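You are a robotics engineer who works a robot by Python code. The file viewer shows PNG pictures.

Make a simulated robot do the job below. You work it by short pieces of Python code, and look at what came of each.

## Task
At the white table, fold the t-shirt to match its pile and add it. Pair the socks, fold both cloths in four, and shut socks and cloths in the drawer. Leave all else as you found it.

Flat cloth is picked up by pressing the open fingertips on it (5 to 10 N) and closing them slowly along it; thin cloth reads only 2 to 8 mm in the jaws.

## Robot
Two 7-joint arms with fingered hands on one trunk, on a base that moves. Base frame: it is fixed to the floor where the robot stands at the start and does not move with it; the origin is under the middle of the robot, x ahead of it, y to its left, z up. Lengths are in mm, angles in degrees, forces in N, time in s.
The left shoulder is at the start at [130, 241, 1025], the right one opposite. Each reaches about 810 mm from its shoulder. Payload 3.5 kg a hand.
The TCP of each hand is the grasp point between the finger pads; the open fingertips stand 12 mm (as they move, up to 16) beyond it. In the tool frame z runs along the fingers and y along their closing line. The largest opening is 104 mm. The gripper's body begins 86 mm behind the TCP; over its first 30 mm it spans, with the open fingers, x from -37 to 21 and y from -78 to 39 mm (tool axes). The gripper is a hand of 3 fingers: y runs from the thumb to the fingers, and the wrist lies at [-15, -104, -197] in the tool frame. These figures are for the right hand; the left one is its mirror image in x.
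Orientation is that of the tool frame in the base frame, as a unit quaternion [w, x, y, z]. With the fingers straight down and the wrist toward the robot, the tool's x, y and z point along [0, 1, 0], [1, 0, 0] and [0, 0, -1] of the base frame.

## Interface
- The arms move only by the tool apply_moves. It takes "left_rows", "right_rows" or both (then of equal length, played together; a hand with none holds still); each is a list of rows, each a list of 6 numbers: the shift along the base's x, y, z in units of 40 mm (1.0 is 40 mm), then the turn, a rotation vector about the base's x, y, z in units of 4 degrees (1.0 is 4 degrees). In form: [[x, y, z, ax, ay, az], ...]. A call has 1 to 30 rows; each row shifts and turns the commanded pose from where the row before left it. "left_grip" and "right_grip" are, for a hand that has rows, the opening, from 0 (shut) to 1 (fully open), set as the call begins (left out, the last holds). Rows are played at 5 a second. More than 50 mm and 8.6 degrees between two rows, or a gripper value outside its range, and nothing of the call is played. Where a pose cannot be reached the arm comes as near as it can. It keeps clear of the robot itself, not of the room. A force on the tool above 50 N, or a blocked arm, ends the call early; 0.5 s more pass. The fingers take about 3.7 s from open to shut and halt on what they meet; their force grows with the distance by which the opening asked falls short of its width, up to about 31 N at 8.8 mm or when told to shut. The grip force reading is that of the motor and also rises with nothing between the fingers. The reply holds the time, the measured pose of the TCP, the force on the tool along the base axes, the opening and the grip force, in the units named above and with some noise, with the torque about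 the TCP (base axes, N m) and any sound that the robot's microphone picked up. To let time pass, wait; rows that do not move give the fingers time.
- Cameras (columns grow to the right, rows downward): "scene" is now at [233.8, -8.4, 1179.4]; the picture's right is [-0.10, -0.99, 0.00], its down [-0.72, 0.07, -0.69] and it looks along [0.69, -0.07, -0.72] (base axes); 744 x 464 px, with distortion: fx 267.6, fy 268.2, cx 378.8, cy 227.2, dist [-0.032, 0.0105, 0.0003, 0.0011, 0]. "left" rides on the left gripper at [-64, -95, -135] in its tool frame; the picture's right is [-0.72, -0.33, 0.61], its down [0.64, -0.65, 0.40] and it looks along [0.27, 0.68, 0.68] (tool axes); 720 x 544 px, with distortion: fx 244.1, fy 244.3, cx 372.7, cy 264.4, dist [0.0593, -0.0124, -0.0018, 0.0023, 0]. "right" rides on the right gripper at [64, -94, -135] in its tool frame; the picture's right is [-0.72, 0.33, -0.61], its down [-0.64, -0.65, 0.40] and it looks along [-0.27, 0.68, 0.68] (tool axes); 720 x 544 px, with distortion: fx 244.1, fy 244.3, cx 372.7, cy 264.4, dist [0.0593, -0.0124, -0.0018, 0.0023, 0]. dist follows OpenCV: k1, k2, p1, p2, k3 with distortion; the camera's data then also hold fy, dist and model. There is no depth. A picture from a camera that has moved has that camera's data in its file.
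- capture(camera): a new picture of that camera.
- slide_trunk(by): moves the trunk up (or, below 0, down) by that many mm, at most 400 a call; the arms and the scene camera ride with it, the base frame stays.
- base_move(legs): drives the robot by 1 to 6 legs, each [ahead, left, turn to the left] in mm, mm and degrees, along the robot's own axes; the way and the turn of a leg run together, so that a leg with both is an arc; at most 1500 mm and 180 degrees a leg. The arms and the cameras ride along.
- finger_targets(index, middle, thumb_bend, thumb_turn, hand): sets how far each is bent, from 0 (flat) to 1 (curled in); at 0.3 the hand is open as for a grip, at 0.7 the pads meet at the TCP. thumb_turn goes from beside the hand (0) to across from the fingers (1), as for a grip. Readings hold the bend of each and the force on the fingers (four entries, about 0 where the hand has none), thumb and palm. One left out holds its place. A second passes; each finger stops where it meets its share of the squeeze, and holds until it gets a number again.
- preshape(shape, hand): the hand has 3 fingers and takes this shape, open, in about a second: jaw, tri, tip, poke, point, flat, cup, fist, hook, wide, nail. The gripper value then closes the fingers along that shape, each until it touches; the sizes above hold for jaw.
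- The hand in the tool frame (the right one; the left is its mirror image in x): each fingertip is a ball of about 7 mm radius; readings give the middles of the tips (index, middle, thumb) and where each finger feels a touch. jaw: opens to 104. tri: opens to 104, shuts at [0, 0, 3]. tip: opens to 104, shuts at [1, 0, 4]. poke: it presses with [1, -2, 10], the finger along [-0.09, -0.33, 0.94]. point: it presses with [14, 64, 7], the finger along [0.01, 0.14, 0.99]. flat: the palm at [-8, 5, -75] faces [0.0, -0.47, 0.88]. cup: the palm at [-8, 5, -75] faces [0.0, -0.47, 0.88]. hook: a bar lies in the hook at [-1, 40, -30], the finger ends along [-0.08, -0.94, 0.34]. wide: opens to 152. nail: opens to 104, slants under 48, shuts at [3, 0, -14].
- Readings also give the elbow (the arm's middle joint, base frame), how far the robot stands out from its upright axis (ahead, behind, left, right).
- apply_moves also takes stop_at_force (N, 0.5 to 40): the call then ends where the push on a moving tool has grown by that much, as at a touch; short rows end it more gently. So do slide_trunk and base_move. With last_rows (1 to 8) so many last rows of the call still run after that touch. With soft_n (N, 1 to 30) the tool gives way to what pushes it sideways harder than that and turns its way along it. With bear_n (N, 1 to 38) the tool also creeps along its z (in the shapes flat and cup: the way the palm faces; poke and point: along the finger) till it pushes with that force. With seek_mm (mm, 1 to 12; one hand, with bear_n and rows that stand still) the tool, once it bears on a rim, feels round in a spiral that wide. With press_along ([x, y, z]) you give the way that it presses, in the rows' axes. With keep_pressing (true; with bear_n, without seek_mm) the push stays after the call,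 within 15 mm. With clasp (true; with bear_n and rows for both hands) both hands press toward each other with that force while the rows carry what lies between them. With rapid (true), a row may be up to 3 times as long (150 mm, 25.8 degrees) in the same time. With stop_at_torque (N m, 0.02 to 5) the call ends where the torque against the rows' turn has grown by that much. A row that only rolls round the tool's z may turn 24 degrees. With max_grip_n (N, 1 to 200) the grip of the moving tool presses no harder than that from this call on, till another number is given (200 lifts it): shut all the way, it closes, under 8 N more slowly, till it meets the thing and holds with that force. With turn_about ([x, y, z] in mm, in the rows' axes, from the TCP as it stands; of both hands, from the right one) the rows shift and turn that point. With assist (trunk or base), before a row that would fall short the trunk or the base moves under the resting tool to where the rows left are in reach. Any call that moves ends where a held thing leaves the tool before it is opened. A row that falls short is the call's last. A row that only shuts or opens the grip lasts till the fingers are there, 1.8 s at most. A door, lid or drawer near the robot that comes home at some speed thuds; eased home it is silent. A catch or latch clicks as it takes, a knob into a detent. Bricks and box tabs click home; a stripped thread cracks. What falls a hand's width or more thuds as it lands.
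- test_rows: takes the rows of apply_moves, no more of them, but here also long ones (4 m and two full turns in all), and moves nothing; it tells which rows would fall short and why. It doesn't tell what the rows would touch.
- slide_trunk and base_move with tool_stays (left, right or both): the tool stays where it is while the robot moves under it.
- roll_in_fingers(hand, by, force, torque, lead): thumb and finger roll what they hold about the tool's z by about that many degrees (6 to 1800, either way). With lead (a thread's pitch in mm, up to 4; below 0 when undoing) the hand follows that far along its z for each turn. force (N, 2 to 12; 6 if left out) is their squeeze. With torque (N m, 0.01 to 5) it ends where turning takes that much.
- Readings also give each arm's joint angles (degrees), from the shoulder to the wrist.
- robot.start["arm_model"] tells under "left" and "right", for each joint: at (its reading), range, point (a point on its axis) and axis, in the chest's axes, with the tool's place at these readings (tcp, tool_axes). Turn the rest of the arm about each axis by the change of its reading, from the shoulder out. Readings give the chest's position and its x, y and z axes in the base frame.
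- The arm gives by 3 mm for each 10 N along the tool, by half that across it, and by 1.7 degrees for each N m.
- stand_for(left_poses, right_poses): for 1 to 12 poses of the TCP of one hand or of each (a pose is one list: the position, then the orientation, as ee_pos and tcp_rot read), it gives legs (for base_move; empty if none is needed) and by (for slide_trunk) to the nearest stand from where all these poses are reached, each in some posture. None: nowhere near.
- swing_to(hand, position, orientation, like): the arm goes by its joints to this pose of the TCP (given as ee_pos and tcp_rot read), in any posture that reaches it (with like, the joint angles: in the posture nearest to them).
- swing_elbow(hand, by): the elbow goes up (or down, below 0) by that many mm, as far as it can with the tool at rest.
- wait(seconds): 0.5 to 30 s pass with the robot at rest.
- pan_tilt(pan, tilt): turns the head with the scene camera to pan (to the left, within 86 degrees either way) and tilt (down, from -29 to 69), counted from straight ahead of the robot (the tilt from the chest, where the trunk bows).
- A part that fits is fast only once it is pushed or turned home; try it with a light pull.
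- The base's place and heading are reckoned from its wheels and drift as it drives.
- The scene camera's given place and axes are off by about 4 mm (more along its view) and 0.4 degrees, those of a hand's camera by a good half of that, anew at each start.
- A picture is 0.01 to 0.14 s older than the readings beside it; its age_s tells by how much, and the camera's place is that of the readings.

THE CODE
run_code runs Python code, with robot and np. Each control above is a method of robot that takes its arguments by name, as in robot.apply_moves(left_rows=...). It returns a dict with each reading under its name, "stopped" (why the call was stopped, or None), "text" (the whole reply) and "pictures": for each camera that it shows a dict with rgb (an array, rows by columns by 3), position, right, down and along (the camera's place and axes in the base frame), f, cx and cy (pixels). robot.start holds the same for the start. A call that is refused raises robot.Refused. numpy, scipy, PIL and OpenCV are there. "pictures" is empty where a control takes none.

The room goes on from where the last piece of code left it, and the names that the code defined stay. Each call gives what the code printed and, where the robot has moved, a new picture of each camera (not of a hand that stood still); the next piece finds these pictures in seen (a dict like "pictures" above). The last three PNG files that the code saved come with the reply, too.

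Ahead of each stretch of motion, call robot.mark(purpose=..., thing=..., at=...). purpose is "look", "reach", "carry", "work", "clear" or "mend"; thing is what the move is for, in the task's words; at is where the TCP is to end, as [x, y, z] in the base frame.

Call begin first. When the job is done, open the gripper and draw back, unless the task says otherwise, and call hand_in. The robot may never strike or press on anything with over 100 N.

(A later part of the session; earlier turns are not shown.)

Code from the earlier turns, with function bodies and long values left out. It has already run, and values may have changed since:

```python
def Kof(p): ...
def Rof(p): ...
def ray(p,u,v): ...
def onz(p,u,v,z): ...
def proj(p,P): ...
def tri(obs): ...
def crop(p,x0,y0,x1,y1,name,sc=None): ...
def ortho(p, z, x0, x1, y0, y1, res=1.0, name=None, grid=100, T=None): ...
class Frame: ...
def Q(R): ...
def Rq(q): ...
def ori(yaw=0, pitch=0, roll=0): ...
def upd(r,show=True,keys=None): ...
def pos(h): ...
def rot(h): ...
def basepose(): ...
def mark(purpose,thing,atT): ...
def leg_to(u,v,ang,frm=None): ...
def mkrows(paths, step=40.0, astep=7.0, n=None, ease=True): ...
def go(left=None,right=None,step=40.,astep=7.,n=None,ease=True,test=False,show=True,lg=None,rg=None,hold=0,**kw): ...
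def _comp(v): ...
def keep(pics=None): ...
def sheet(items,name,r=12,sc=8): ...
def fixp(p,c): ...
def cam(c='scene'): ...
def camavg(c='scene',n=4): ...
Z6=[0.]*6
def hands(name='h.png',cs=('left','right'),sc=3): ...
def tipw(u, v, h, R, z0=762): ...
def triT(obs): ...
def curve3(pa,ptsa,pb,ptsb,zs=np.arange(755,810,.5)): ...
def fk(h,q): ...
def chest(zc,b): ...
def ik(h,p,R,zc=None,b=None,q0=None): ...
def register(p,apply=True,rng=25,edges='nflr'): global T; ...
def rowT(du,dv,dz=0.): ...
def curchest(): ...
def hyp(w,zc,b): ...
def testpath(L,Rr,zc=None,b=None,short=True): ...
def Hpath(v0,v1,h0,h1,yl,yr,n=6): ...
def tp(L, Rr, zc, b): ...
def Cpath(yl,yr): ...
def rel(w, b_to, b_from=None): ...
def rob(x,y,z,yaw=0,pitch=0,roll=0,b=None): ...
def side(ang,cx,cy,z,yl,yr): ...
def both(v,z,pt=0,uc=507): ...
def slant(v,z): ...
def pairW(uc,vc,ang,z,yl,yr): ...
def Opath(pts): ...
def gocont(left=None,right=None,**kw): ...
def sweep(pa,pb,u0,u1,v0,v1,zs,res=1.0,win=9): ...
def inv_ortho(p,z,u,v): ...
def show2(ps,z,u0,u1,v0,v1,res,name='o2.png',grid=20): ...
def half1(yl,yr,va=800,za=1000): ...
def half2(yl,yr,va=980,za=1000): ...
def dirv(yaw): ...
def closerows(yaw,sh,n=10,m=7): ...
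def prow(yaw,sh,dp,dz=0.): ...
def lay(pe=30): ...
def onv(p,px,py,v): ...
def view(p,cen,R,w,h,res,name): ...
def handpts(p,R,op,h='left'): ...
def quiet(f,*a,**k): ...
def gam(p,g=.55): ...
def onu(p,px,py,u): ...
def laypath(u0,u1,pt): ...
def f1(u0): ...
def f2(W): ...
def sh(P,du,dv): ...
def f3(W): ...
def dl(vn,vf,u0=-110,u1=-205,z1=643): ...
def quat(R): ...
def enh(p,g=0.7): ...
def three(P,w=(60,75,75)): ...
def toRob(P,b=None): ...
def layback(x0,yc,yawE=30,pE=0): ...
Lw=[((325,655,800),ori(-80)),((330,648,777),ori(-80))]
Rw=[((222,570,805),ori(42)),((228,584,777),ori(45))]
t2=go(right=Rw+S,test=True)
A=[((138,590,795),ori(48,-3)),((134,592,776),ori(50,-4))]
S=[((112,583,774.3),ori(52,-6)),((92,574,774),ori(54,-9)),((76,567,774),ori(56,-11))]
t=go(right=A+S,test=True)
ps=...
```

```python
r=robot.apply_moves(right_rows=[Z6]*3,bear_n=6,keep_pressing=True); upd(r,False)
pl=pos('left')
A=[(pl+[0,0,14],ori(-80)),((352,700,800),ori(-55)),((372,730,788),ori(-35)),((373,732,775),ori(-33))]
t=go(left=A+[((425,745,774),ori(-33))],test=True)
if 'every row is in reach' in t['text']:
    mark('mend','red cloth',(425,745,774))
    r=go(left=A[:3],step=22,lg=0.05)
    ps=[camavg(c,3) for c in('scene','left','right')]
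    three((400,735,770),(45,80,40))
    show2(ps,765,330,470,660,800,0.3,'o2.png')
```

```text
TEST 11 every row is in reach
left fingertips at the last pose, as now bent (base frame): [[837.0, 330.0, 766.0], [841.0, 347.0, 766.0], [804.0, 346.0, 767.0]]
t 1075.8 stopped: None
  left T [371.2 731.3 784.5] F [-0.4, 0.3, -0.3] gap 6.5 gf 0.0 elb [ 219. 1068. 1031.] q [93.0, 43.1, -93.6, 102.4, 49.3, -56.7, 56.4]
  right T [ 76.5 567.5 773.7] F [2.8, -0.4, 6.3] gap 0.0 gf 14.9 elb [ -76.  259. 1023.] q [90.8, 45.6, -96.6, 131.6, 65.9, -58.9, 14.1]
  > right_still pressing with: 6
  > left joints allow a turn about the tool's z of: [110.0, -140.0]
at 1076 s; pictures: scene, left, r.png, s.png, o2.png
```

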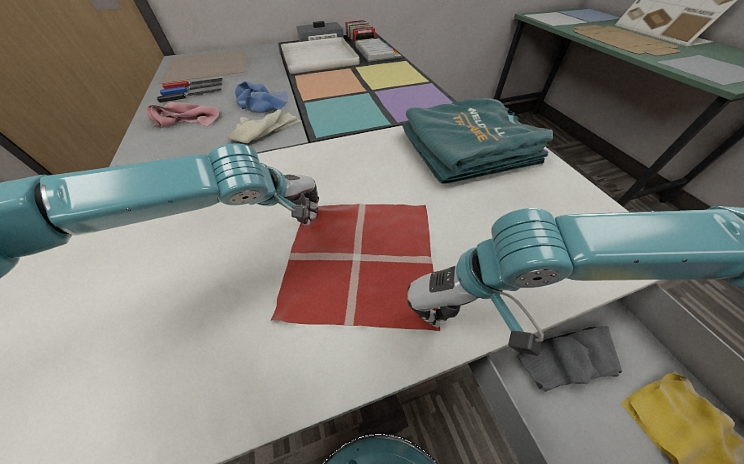

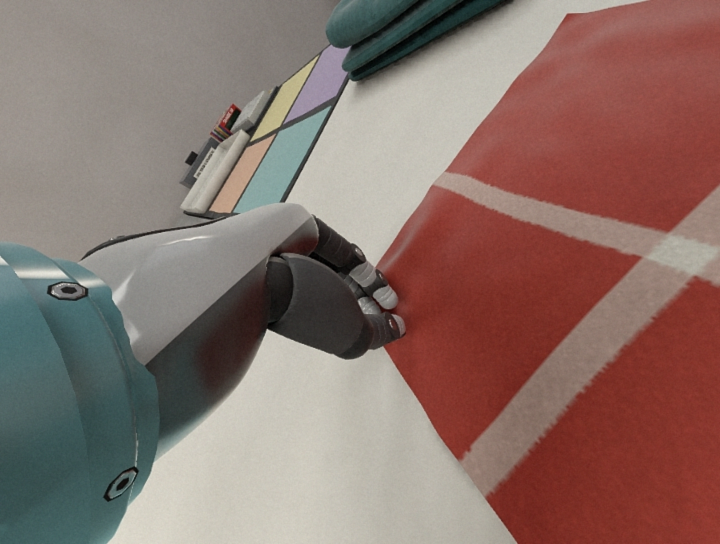

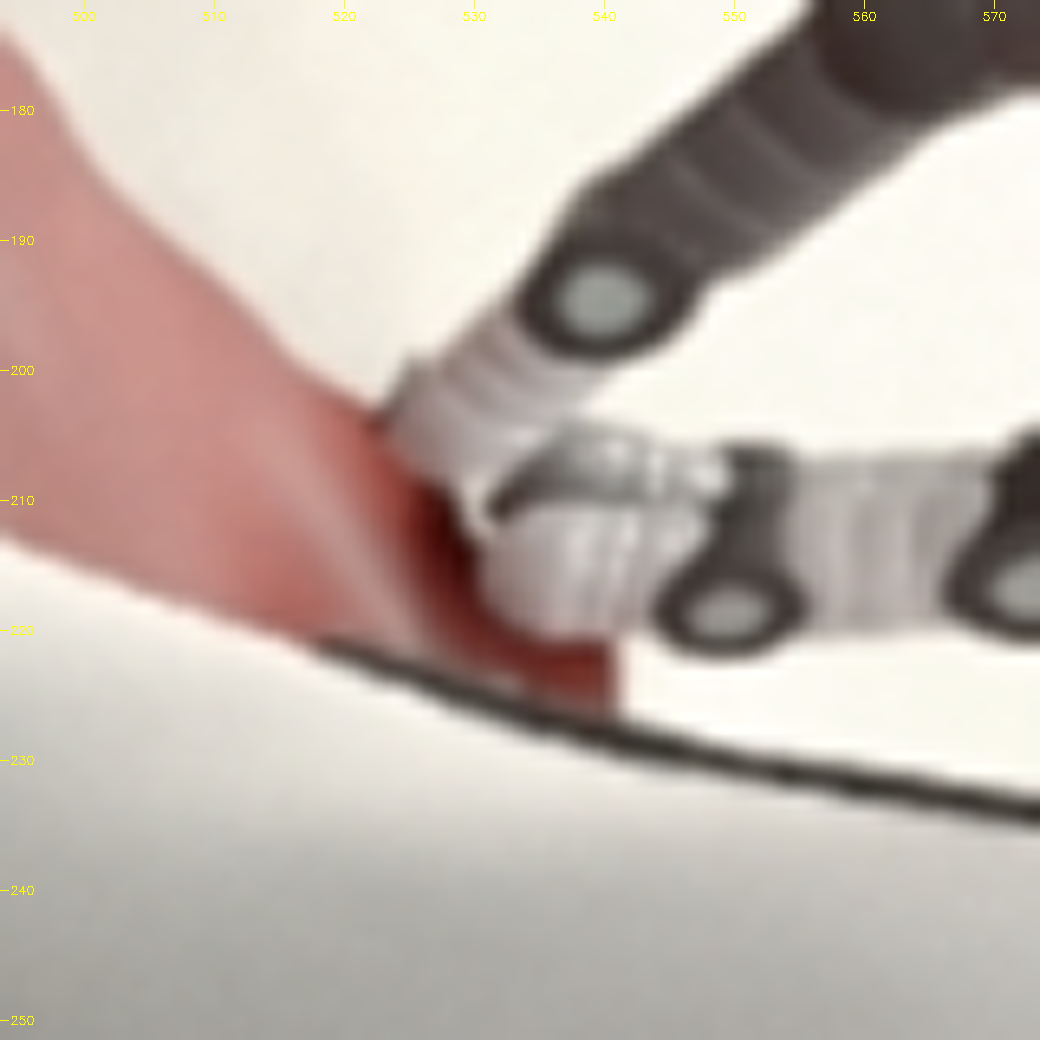

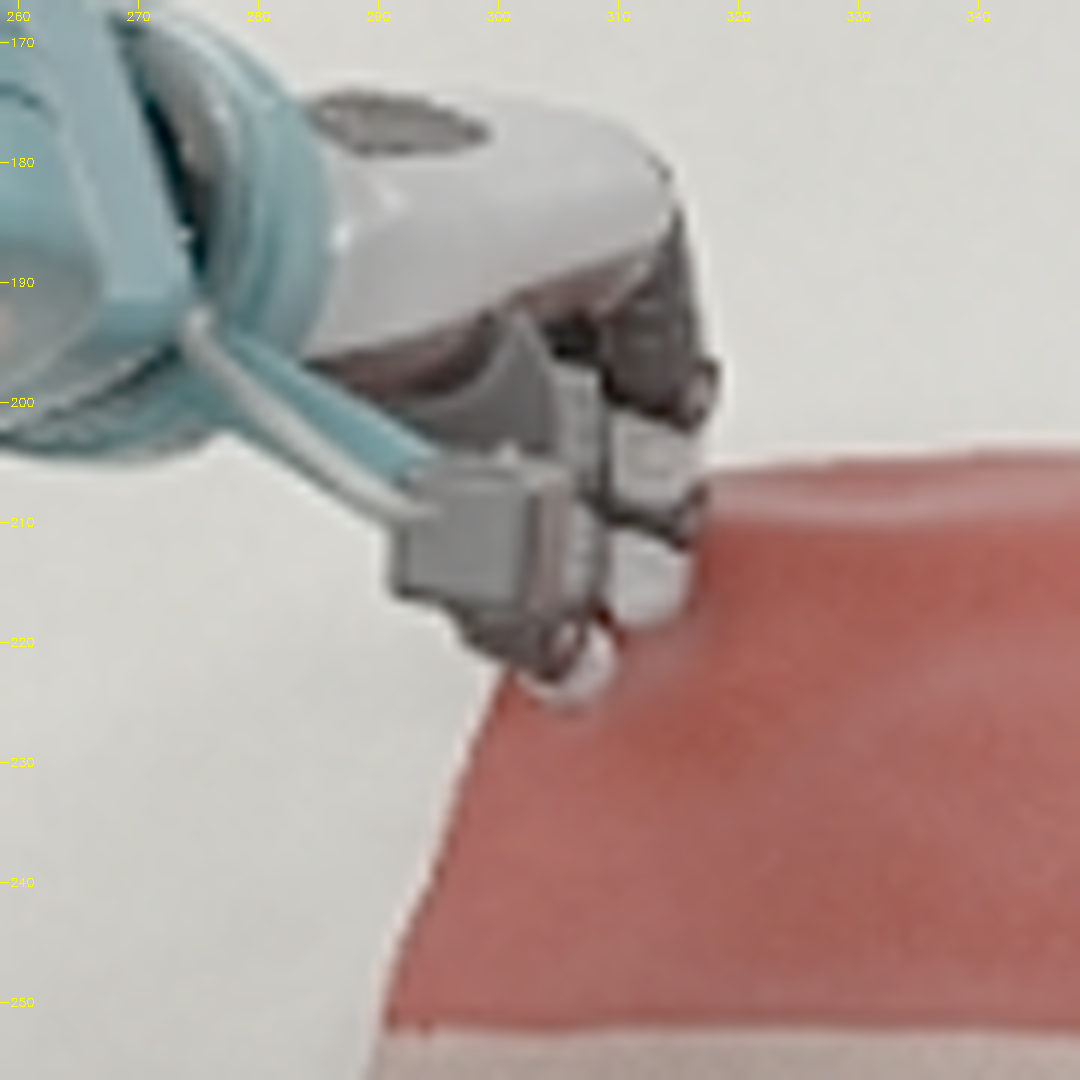

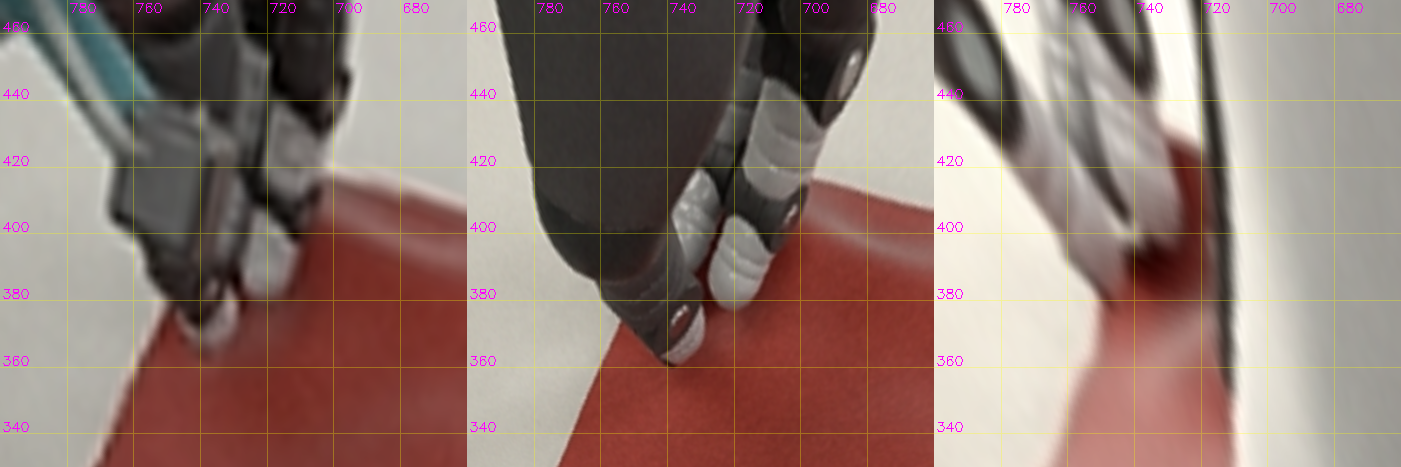

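```python
r=go(left=[((376,732,774.5),ori(-33))],step=10,show=False)
r=robot.apply_moves(left_rows=[rowT(5.5,-1.0)]*9+[Z6]*2,bear_n=3); upd(r)
ps=[camavg(c,3) for c in('scene','left','right')]
three((410,725,770),(45,80,40))
show2(ps,765,330,470,660,800,0.3,'o2.png')
```

```text
t 1081.8 stopped: None
  left T [424.2 722.4 772.4] F [-2.9, -0.6, 3.1] gap 6.1 gf 0.0 elb [ 227. 1038. 1024.] q [91.9, 37.2, -92.4, 86.8, 53.6, -52.3, 48.6]
  right T [ 76.5 567.5 773.7] F [3.2, -0.3, 5.6] gap 0.0 gf 14.5 elb [ -76.  259. 1023.] q [90.8, 45.6, -96.6, 131.6, 65.8, -58.9, 14.1]
  > left_mean force: [-2.68, -0.49, 2.96]
  > right_mean force: [3.27, -0.24, 5.69]
  > right_still pressing with: 6
  > left joints allow a turn about the tool's z of: [80.0, -110.0]
at 1082 s; pictures: scene, left, r.png, s.png, o2.png
```

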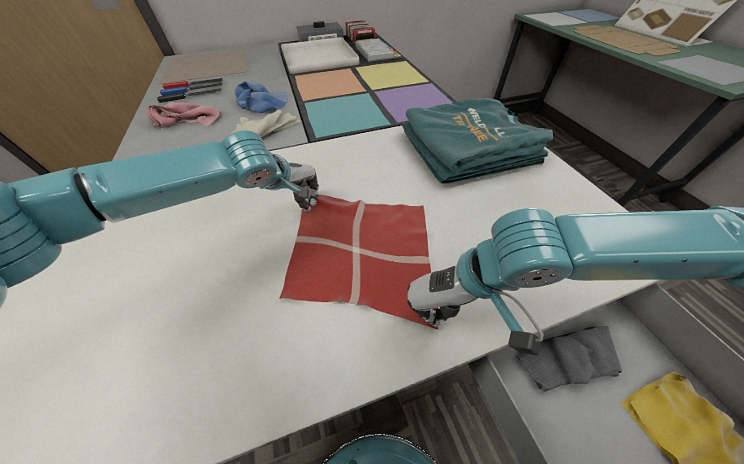

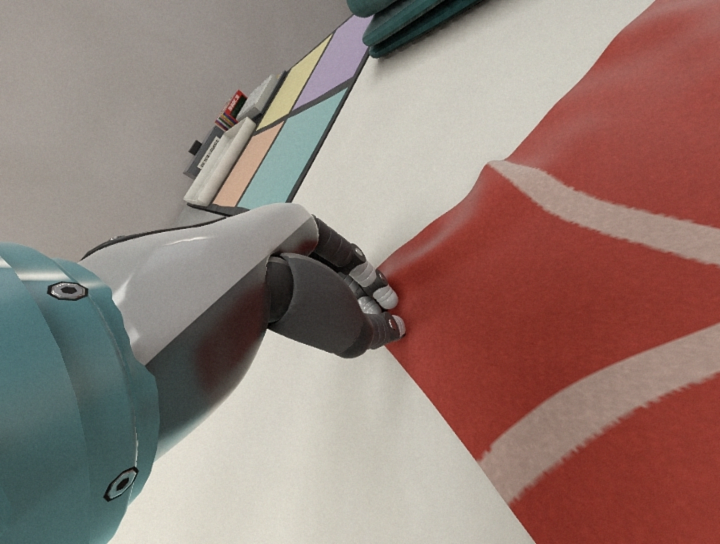

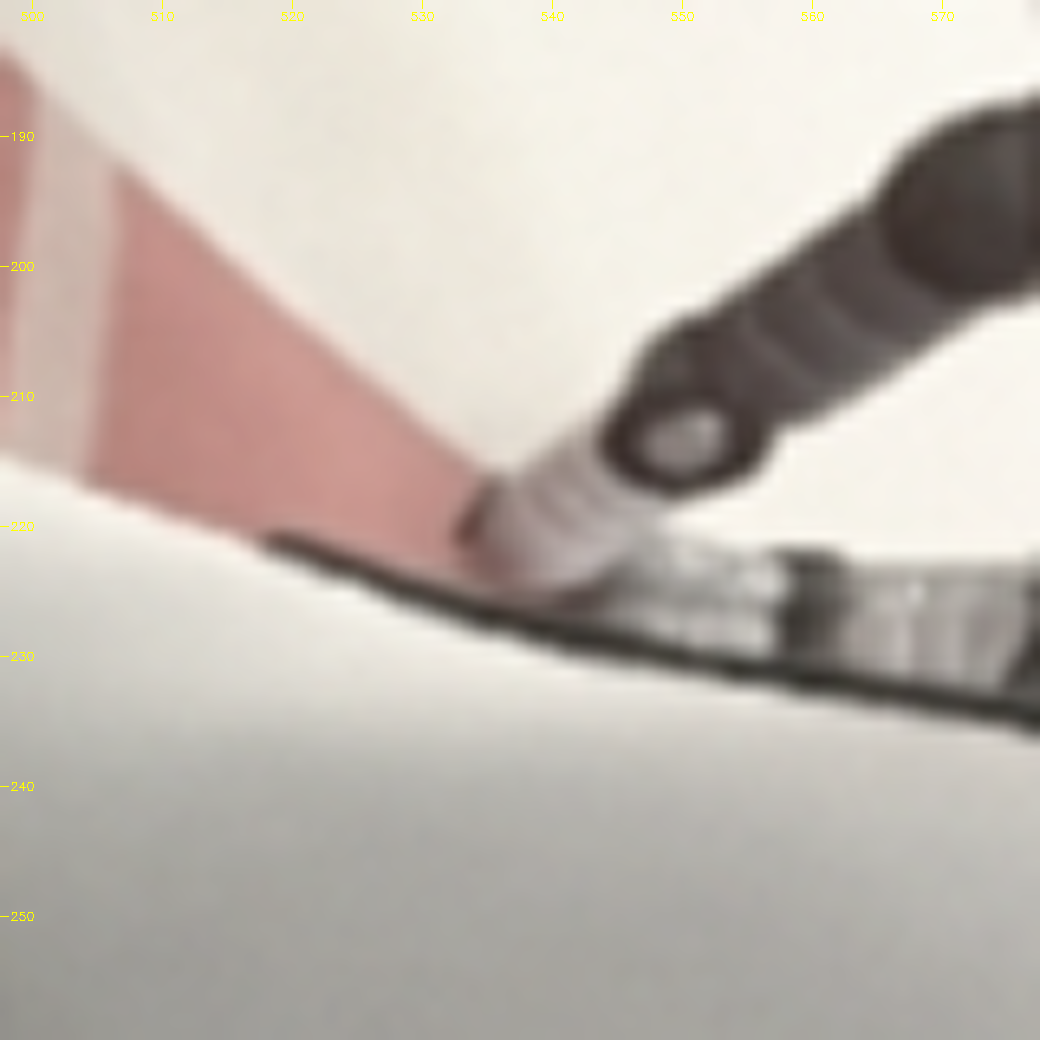

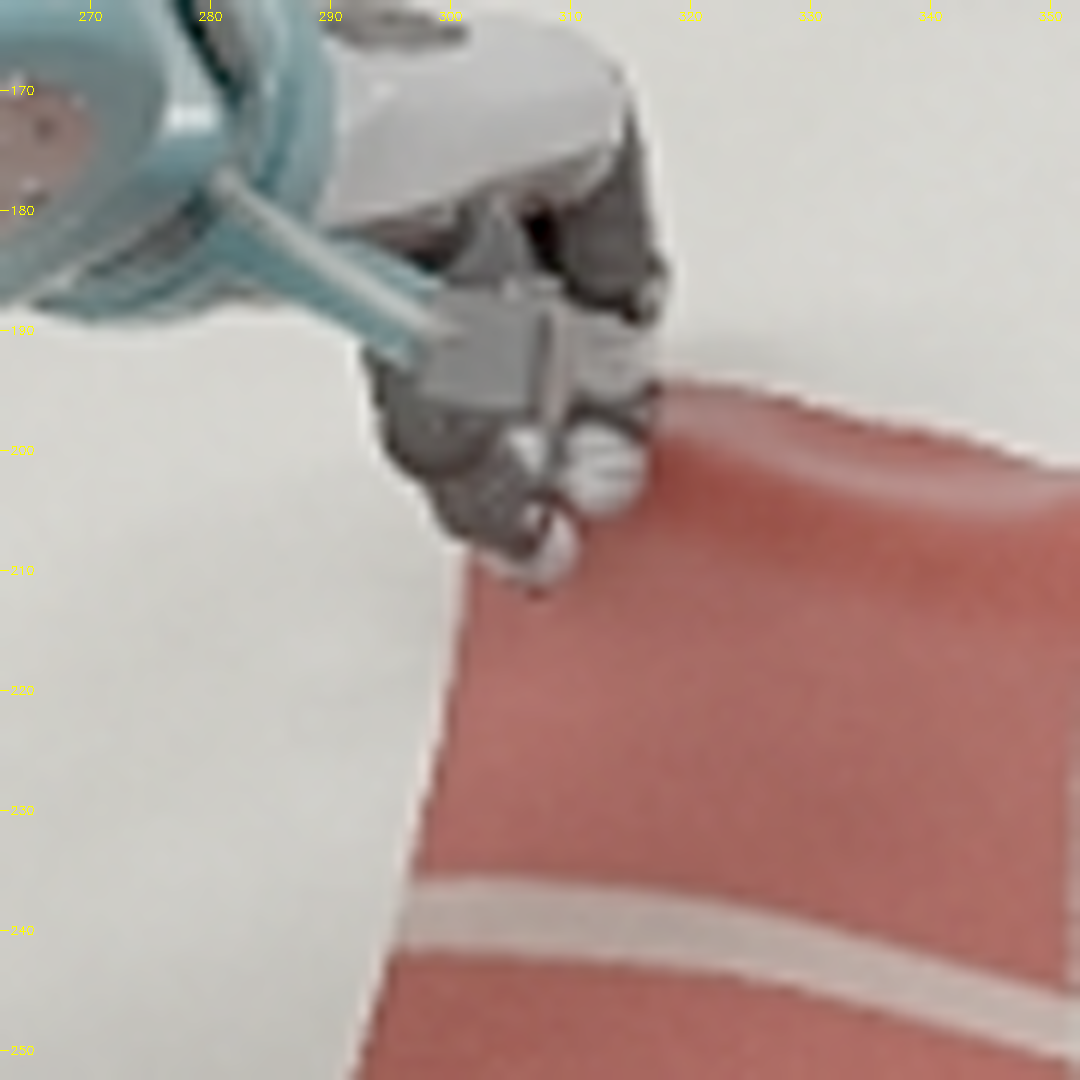

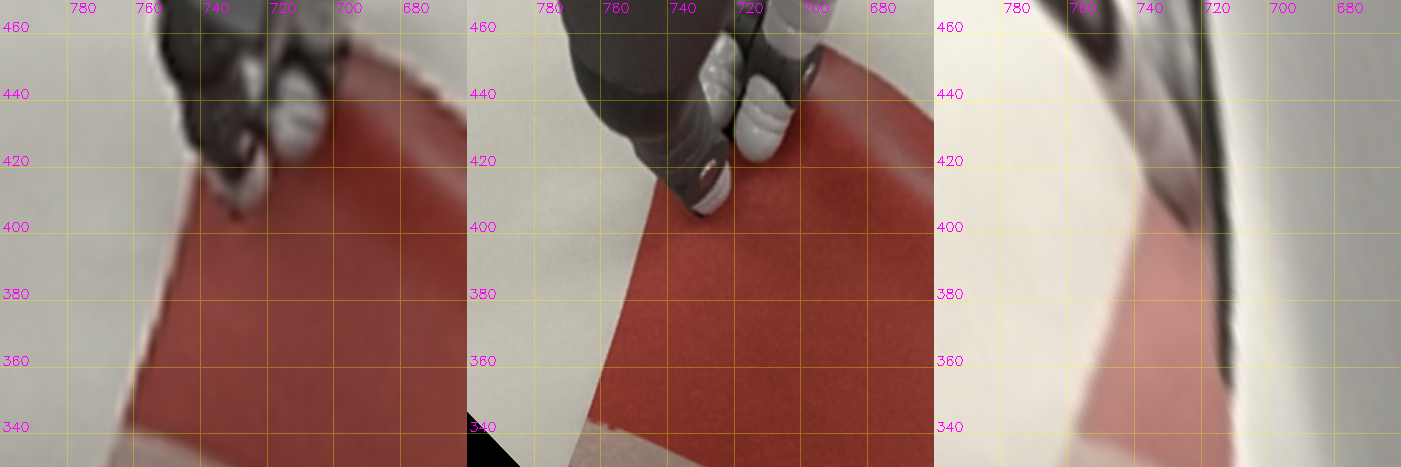

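```python
r=robot.apply_moves(left_rows=[rowT(-7.2,1.3)]*7+[Z6]*1,bear_n=3); upd(r,False)
pl=pos('left')
r=go(left=[(pl+[0,0,15],ori(-33)),(pl+[12,-22,42],ori(-28))],step=15)
ps=[camavg(c,3) for c in('scene','left','right')]
three((405,725,770),(45,80,40))
show2(ps,765,330,470,660,800,0.3,'o2.png')
crop(enh(ps[1],0.6),320,240,460,380,'r.png')
```

```text
t 1087.9 stopped: None
  left T [385.9 710.4 812.6] F [-0.1, 0.3, -0.2] gap 5.8 gf 0.0 elb [ 228. 1041. 1034.] q [93.7, 37.8, -88.9, 98.7, 49.4, -65.3, 60.8]
  right T [ 76.5 567.6 773.7] F [2.0, -0.6, 5.2] gap 0.0 gf 15.1 elb [ -76.  259. 1023.] q [90.8, 45.6, -96.6, 131.6, 65.9, -58.9, 14.1]
  > right_still pressing with: 6
  > left joints allow a turn about the tool's z of: [110.0, -120.0]
at 1089 s; pictures: scene, left, s.png, o2.png, r.png
```

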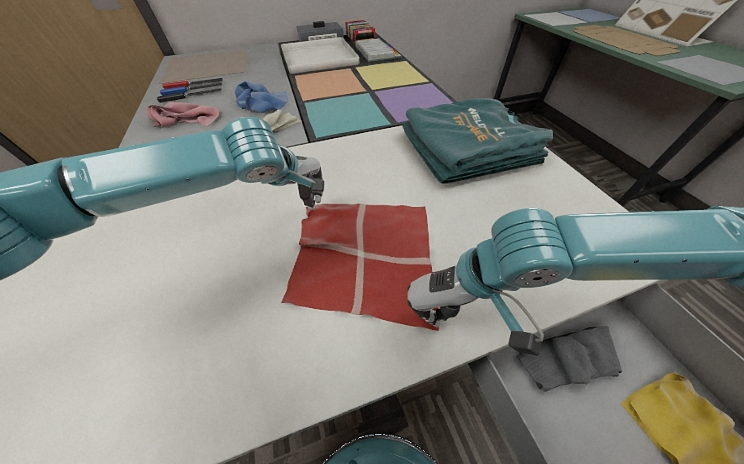

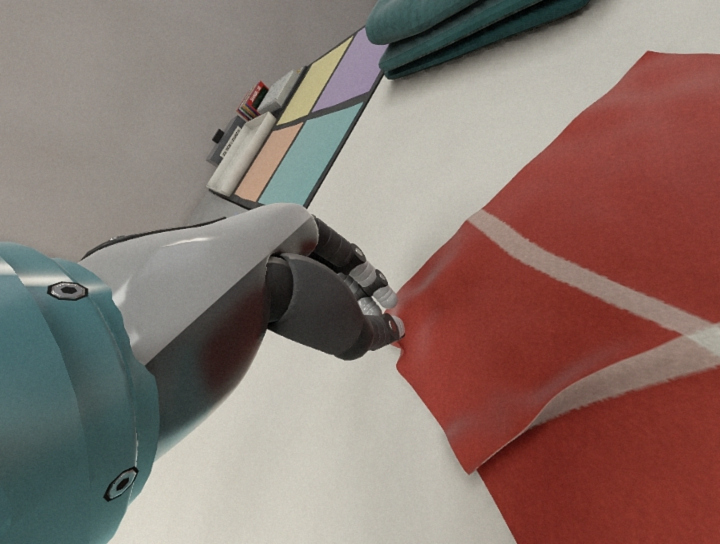

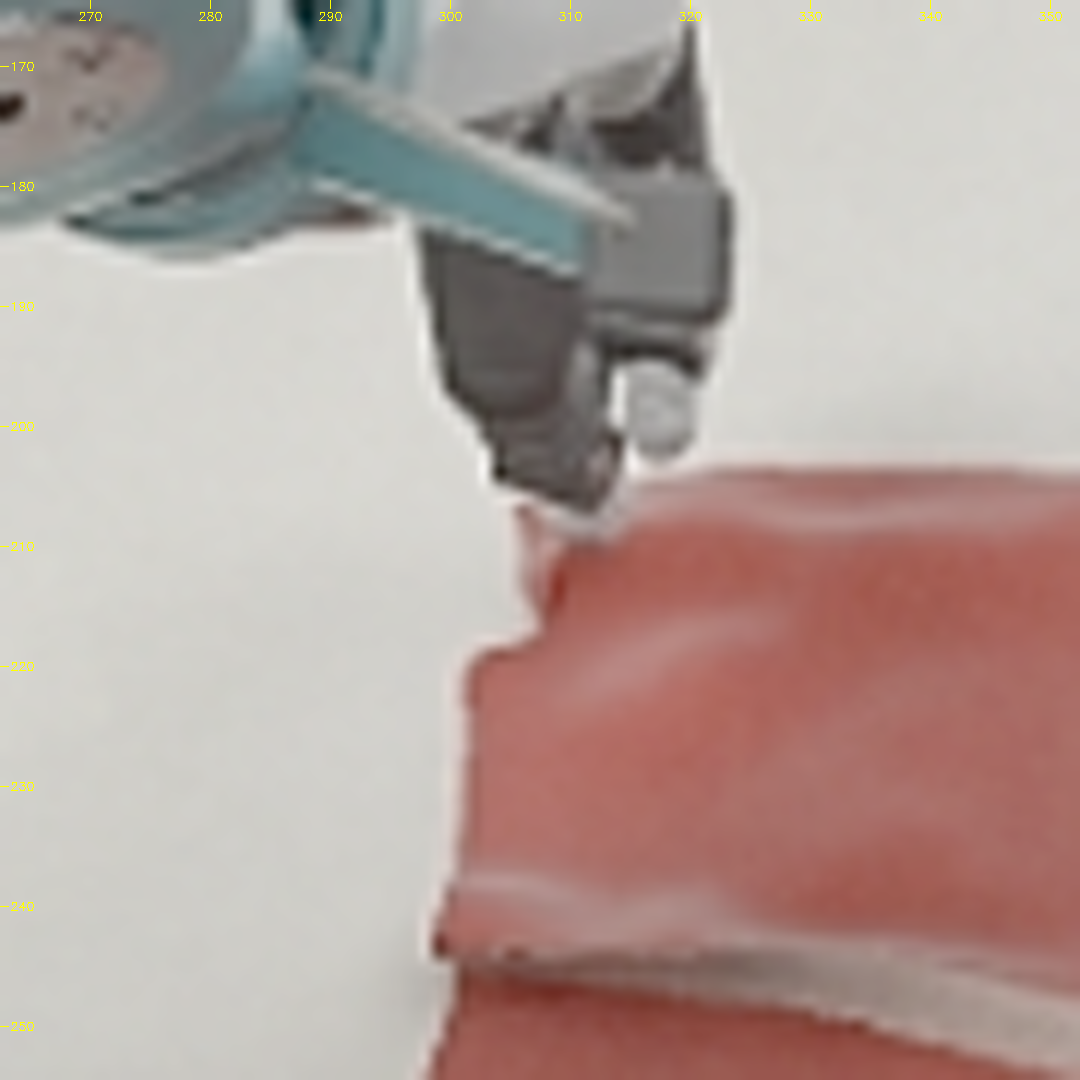

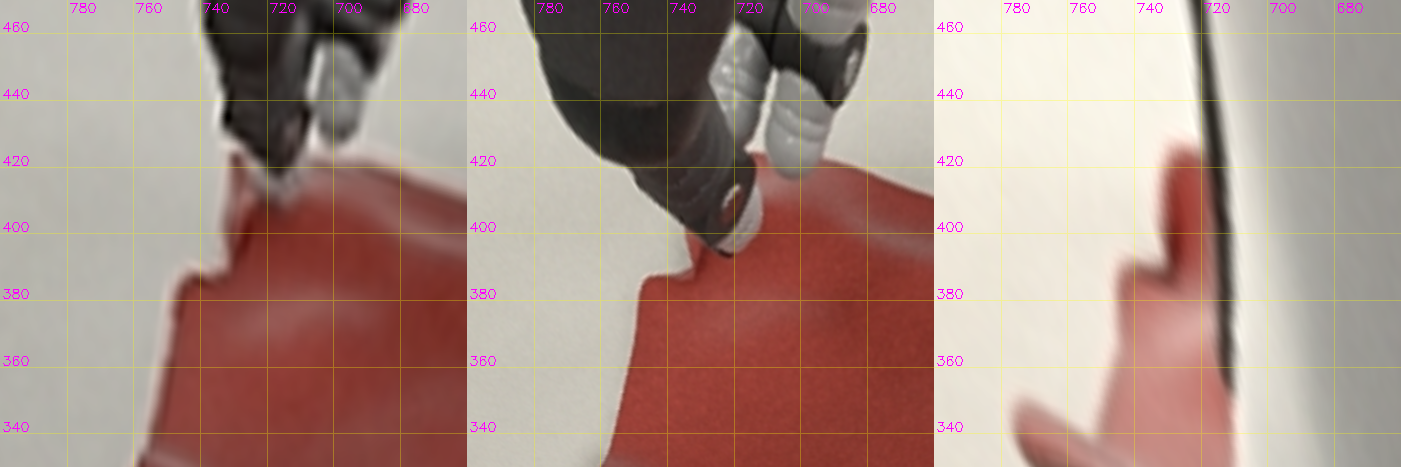

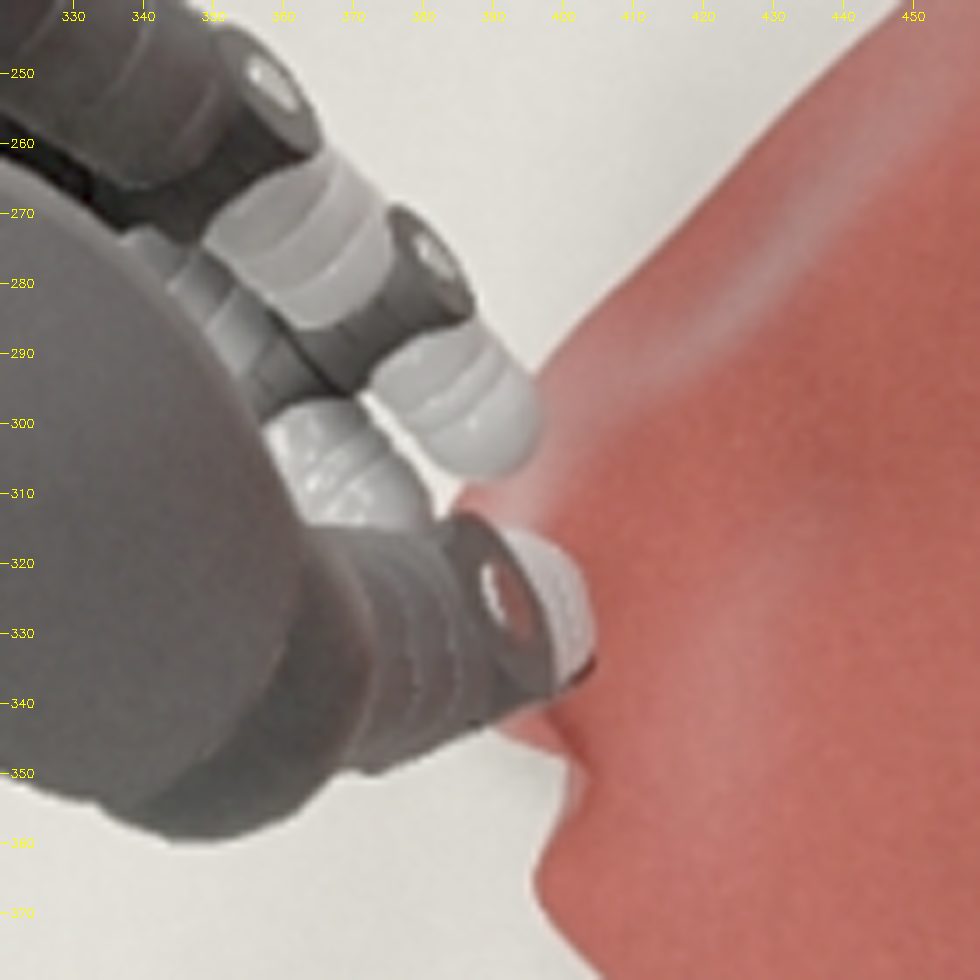

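```python
show2(ps[:2],764,40,480,440,860,0.55,'o2.png')
pr=pos('right')
Rw=[(pr+[0,0,16],rot('right')),((130,620,815),ori(48,-4)),((215,735,812),ori(35)),((240,757,795),ori(32)),((242,759,777),ori(32))]
pl=pos('left')
Lw=[(pl+[2,1,0],ori(-32)),((400,716,812),ori(-55)),((410,719,808),ori(-75)),((411,719,806),ori(-77)),((411,719,803),ori(-77))]
t=go(left=Lw,right=Rw,test=True)
```

```text
TEST 11 every row is in reach
left fingertips at the last pose, as now bent (base frame): [[817.0, 300.0, 799.0], [832.0, 309.0, 799.0], [812.0, 321.0, 800.0]]
right fingertips at the last pose, as now bent (base frame): [[638.0, 299.0, 772.0], [653.0, 294.0, 769.0], [646.0, 295.0, 773.0]]
at 1091 s; pictures: scene, o2.png
```

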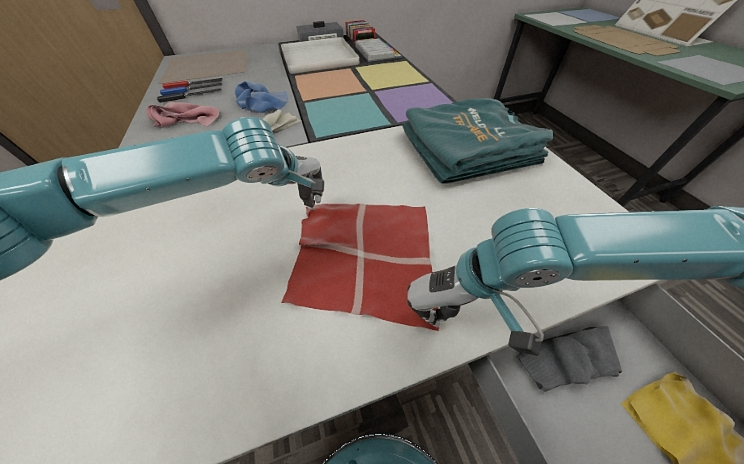

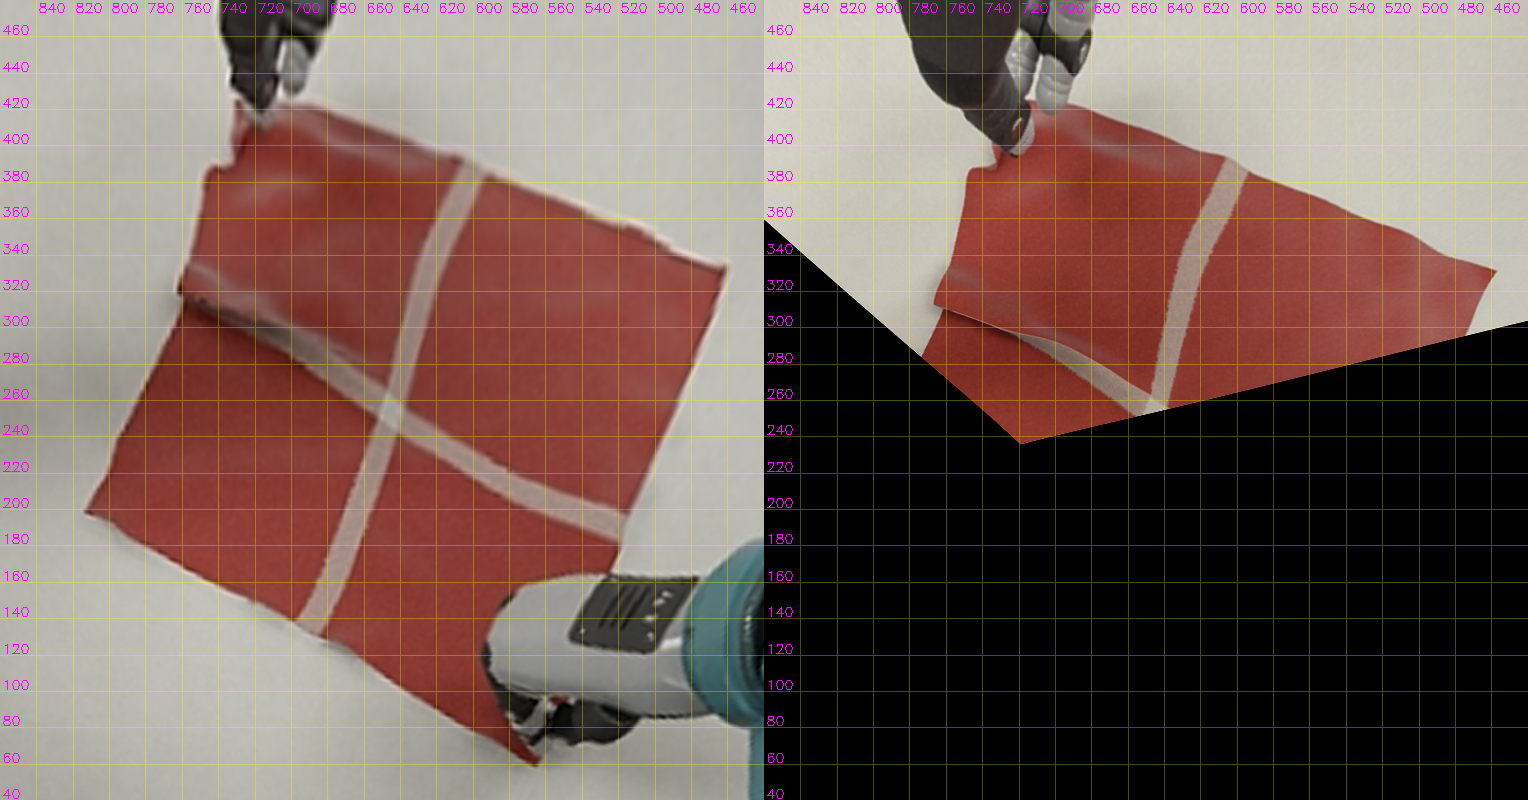

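```python
Rw=[(pr+[0,0,16],rot('right')),((130,620,815),ori(48,-4)),((215,735,812),ori(38)),((240,762,795),ori(36)),((242,764,777),ori(36))]
t=go(left=Lw+[((432,712,774),ori(-77))],right=Rw+[((202,778,774),ori(36))],test=True)
if 'every row is in reach' in t['text']:
    mark('mend','red cloth',Rw[-1][0])
    r=go(left=Lw,right=Rw,step=30)
    ps=[camavg(c,3) for c in('scene','left','right')]
    three((410,725,770),(45,70,60))
    show2(ps,768,350,470,660,780,0.25,'o2.png')
    crop(enh(ps[1],0.6),320,240,460,380,'r.png')
```

```text
TEST 12 every row is in reach
left fingertips at the last pose, as now bent (base frame): [[839.0, 299.0, 770.0], [854.0, 308.0, 770.0], [834.0, 321.0, 771.0]]
right fingertips at the last pose, as now bent (base frame): [[594.0, 305.0, 769.0], [610.0, 301.0, 766.0], [602.0, 301.0, 770.0]]
t 1095.7 stopped: None
  left T [411.8 718.6 803.3] F [-1.3, -1.0, -0.9] gap 5.8 gf 0.1 elb [ 226. 1041. 1025.] q [91.2, 37.6, -83.6, 75.0, 96.2, -51.4, -26.5]
  right T [241.7 763.  774.2] F [1.7, -0.5, -0.2] gap 0.0 gf 14.6 elb [ 53. 435. 988.] q [86.7, 3.0, -91.6, 93.3, 49.0, -59.4, 42.2]
  > left joints allow a turn about the tool's z of: [40.0, -160.0]
  > right joints allow a turn about the tool's z of: [80.0, -90.0]
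at 1096 s; pictures: scene, right, left, s.png, o2.png, r.png
```

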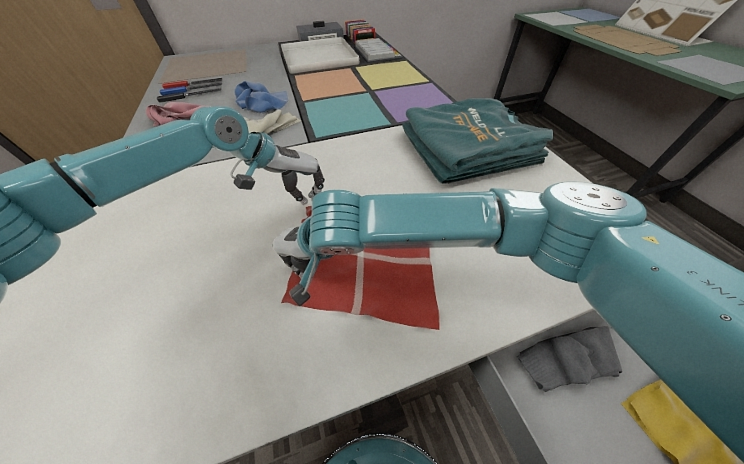

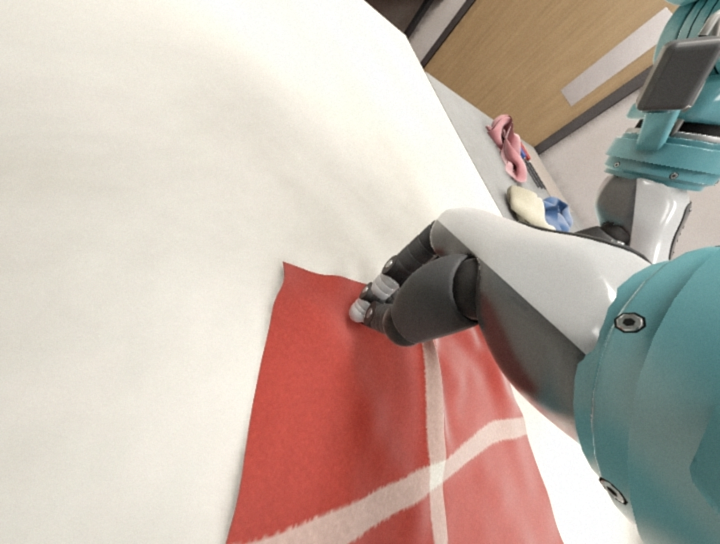

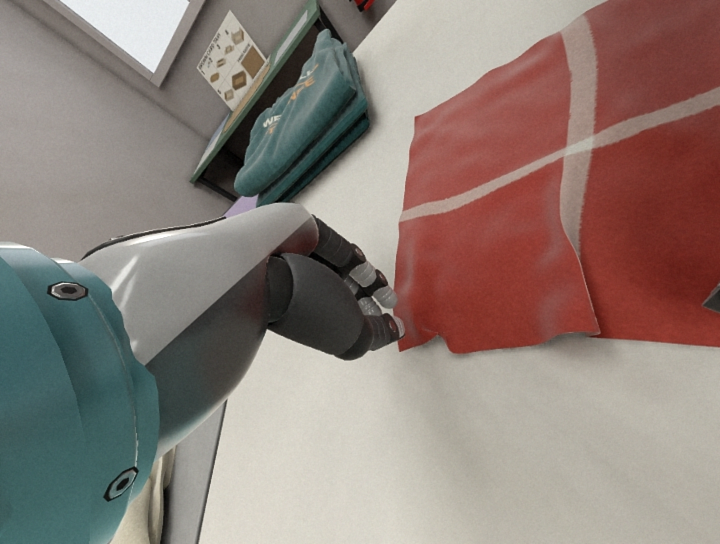

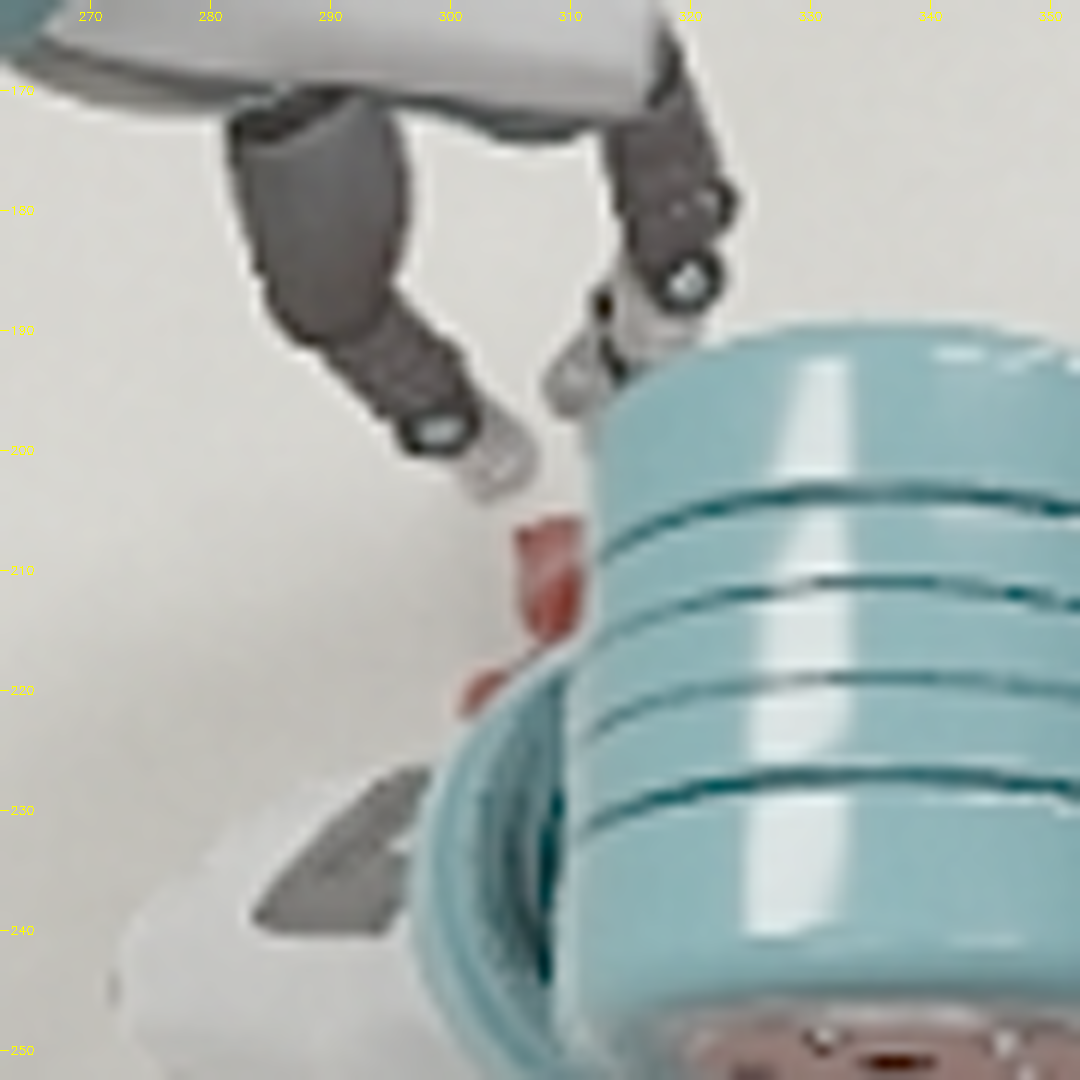

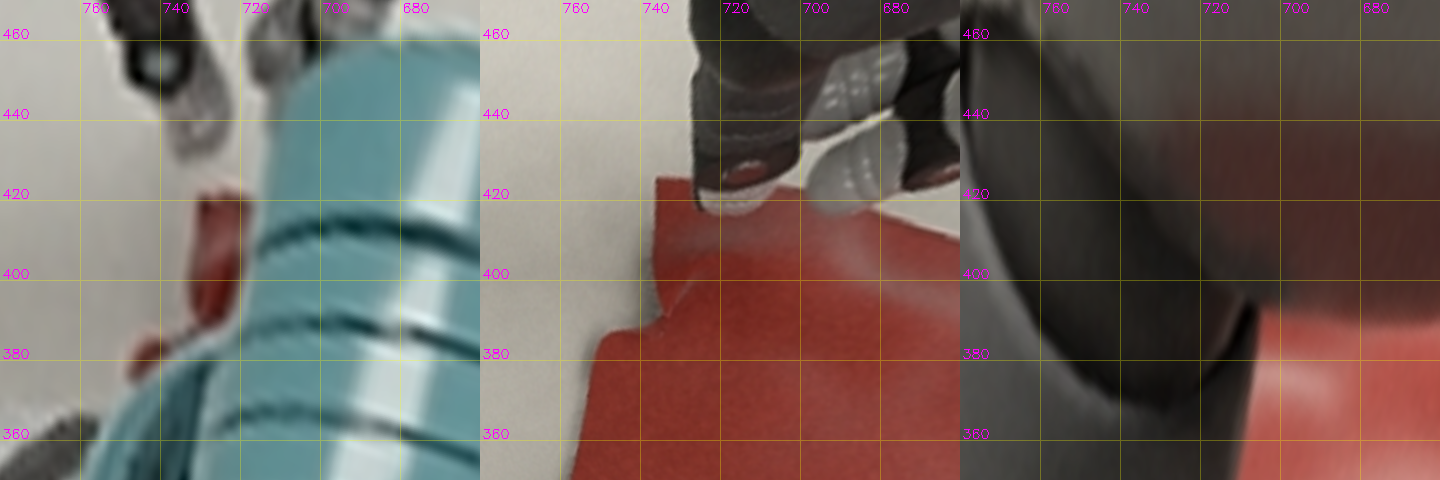

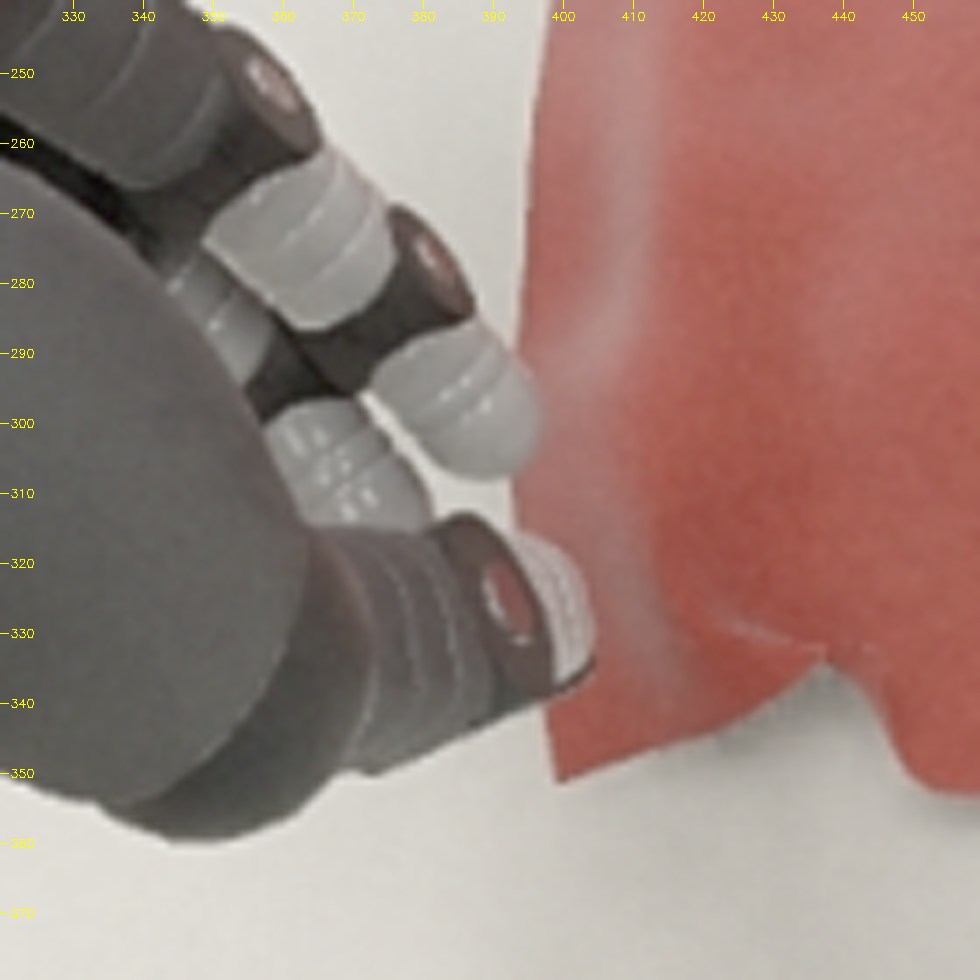

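```python
r=go(left=[((412,714,790),ori(-77)),((413,713,775),ori(-77))],step=15,show=False)
r=robot.apply_moves(left_rows=[Z6]*3,right_rows=[Z6]*3,bear_n=5); upd(r,False)
r=robot.apply_moves(left_rows=[rowT(2.1,-0.7)]*8+[Z6]*2,right_rows=[rowT(-4.7,1.7)]*8+[Z6]*2,bear_n=5); upd(r)
ps=[camavg(c,3) for c in('scene','left','right')]
show2(ps[1:],764,140,480,600,860,0.4,'o2.png')
```

```text
t 1100.3 stopped: None
  left T [429.4 707.4 772.9] F [-3.3, -0.5, 5.5] gap 3.2 gf 0.1 elb [ 229. 1011. 1011.] q [88.8, 31.7, -83.6, 64.0, 98.6, -50.3, -33.5]
  right T [205.2 775.9 773.8] F [5.0, -0.8, 4.3] gap 0.0 gf 15.3 elb [ 49. 435. 978.] q [84.8, 3.2, -92.3, 101.1, 43.3, -64.2, 49.0]
  > left_mean force: [-4.37, -0.72, 5.52]
  > right_mean force: [5.71, -0.72, 5.31]
  > left joints allow a turn about the tool's z of: [30.0, -140.0]
  > right joints allow a turn about the tool's z of: [80.0, -100.0]
at 1101 s; pictures: scene, right, left, o2.png
```

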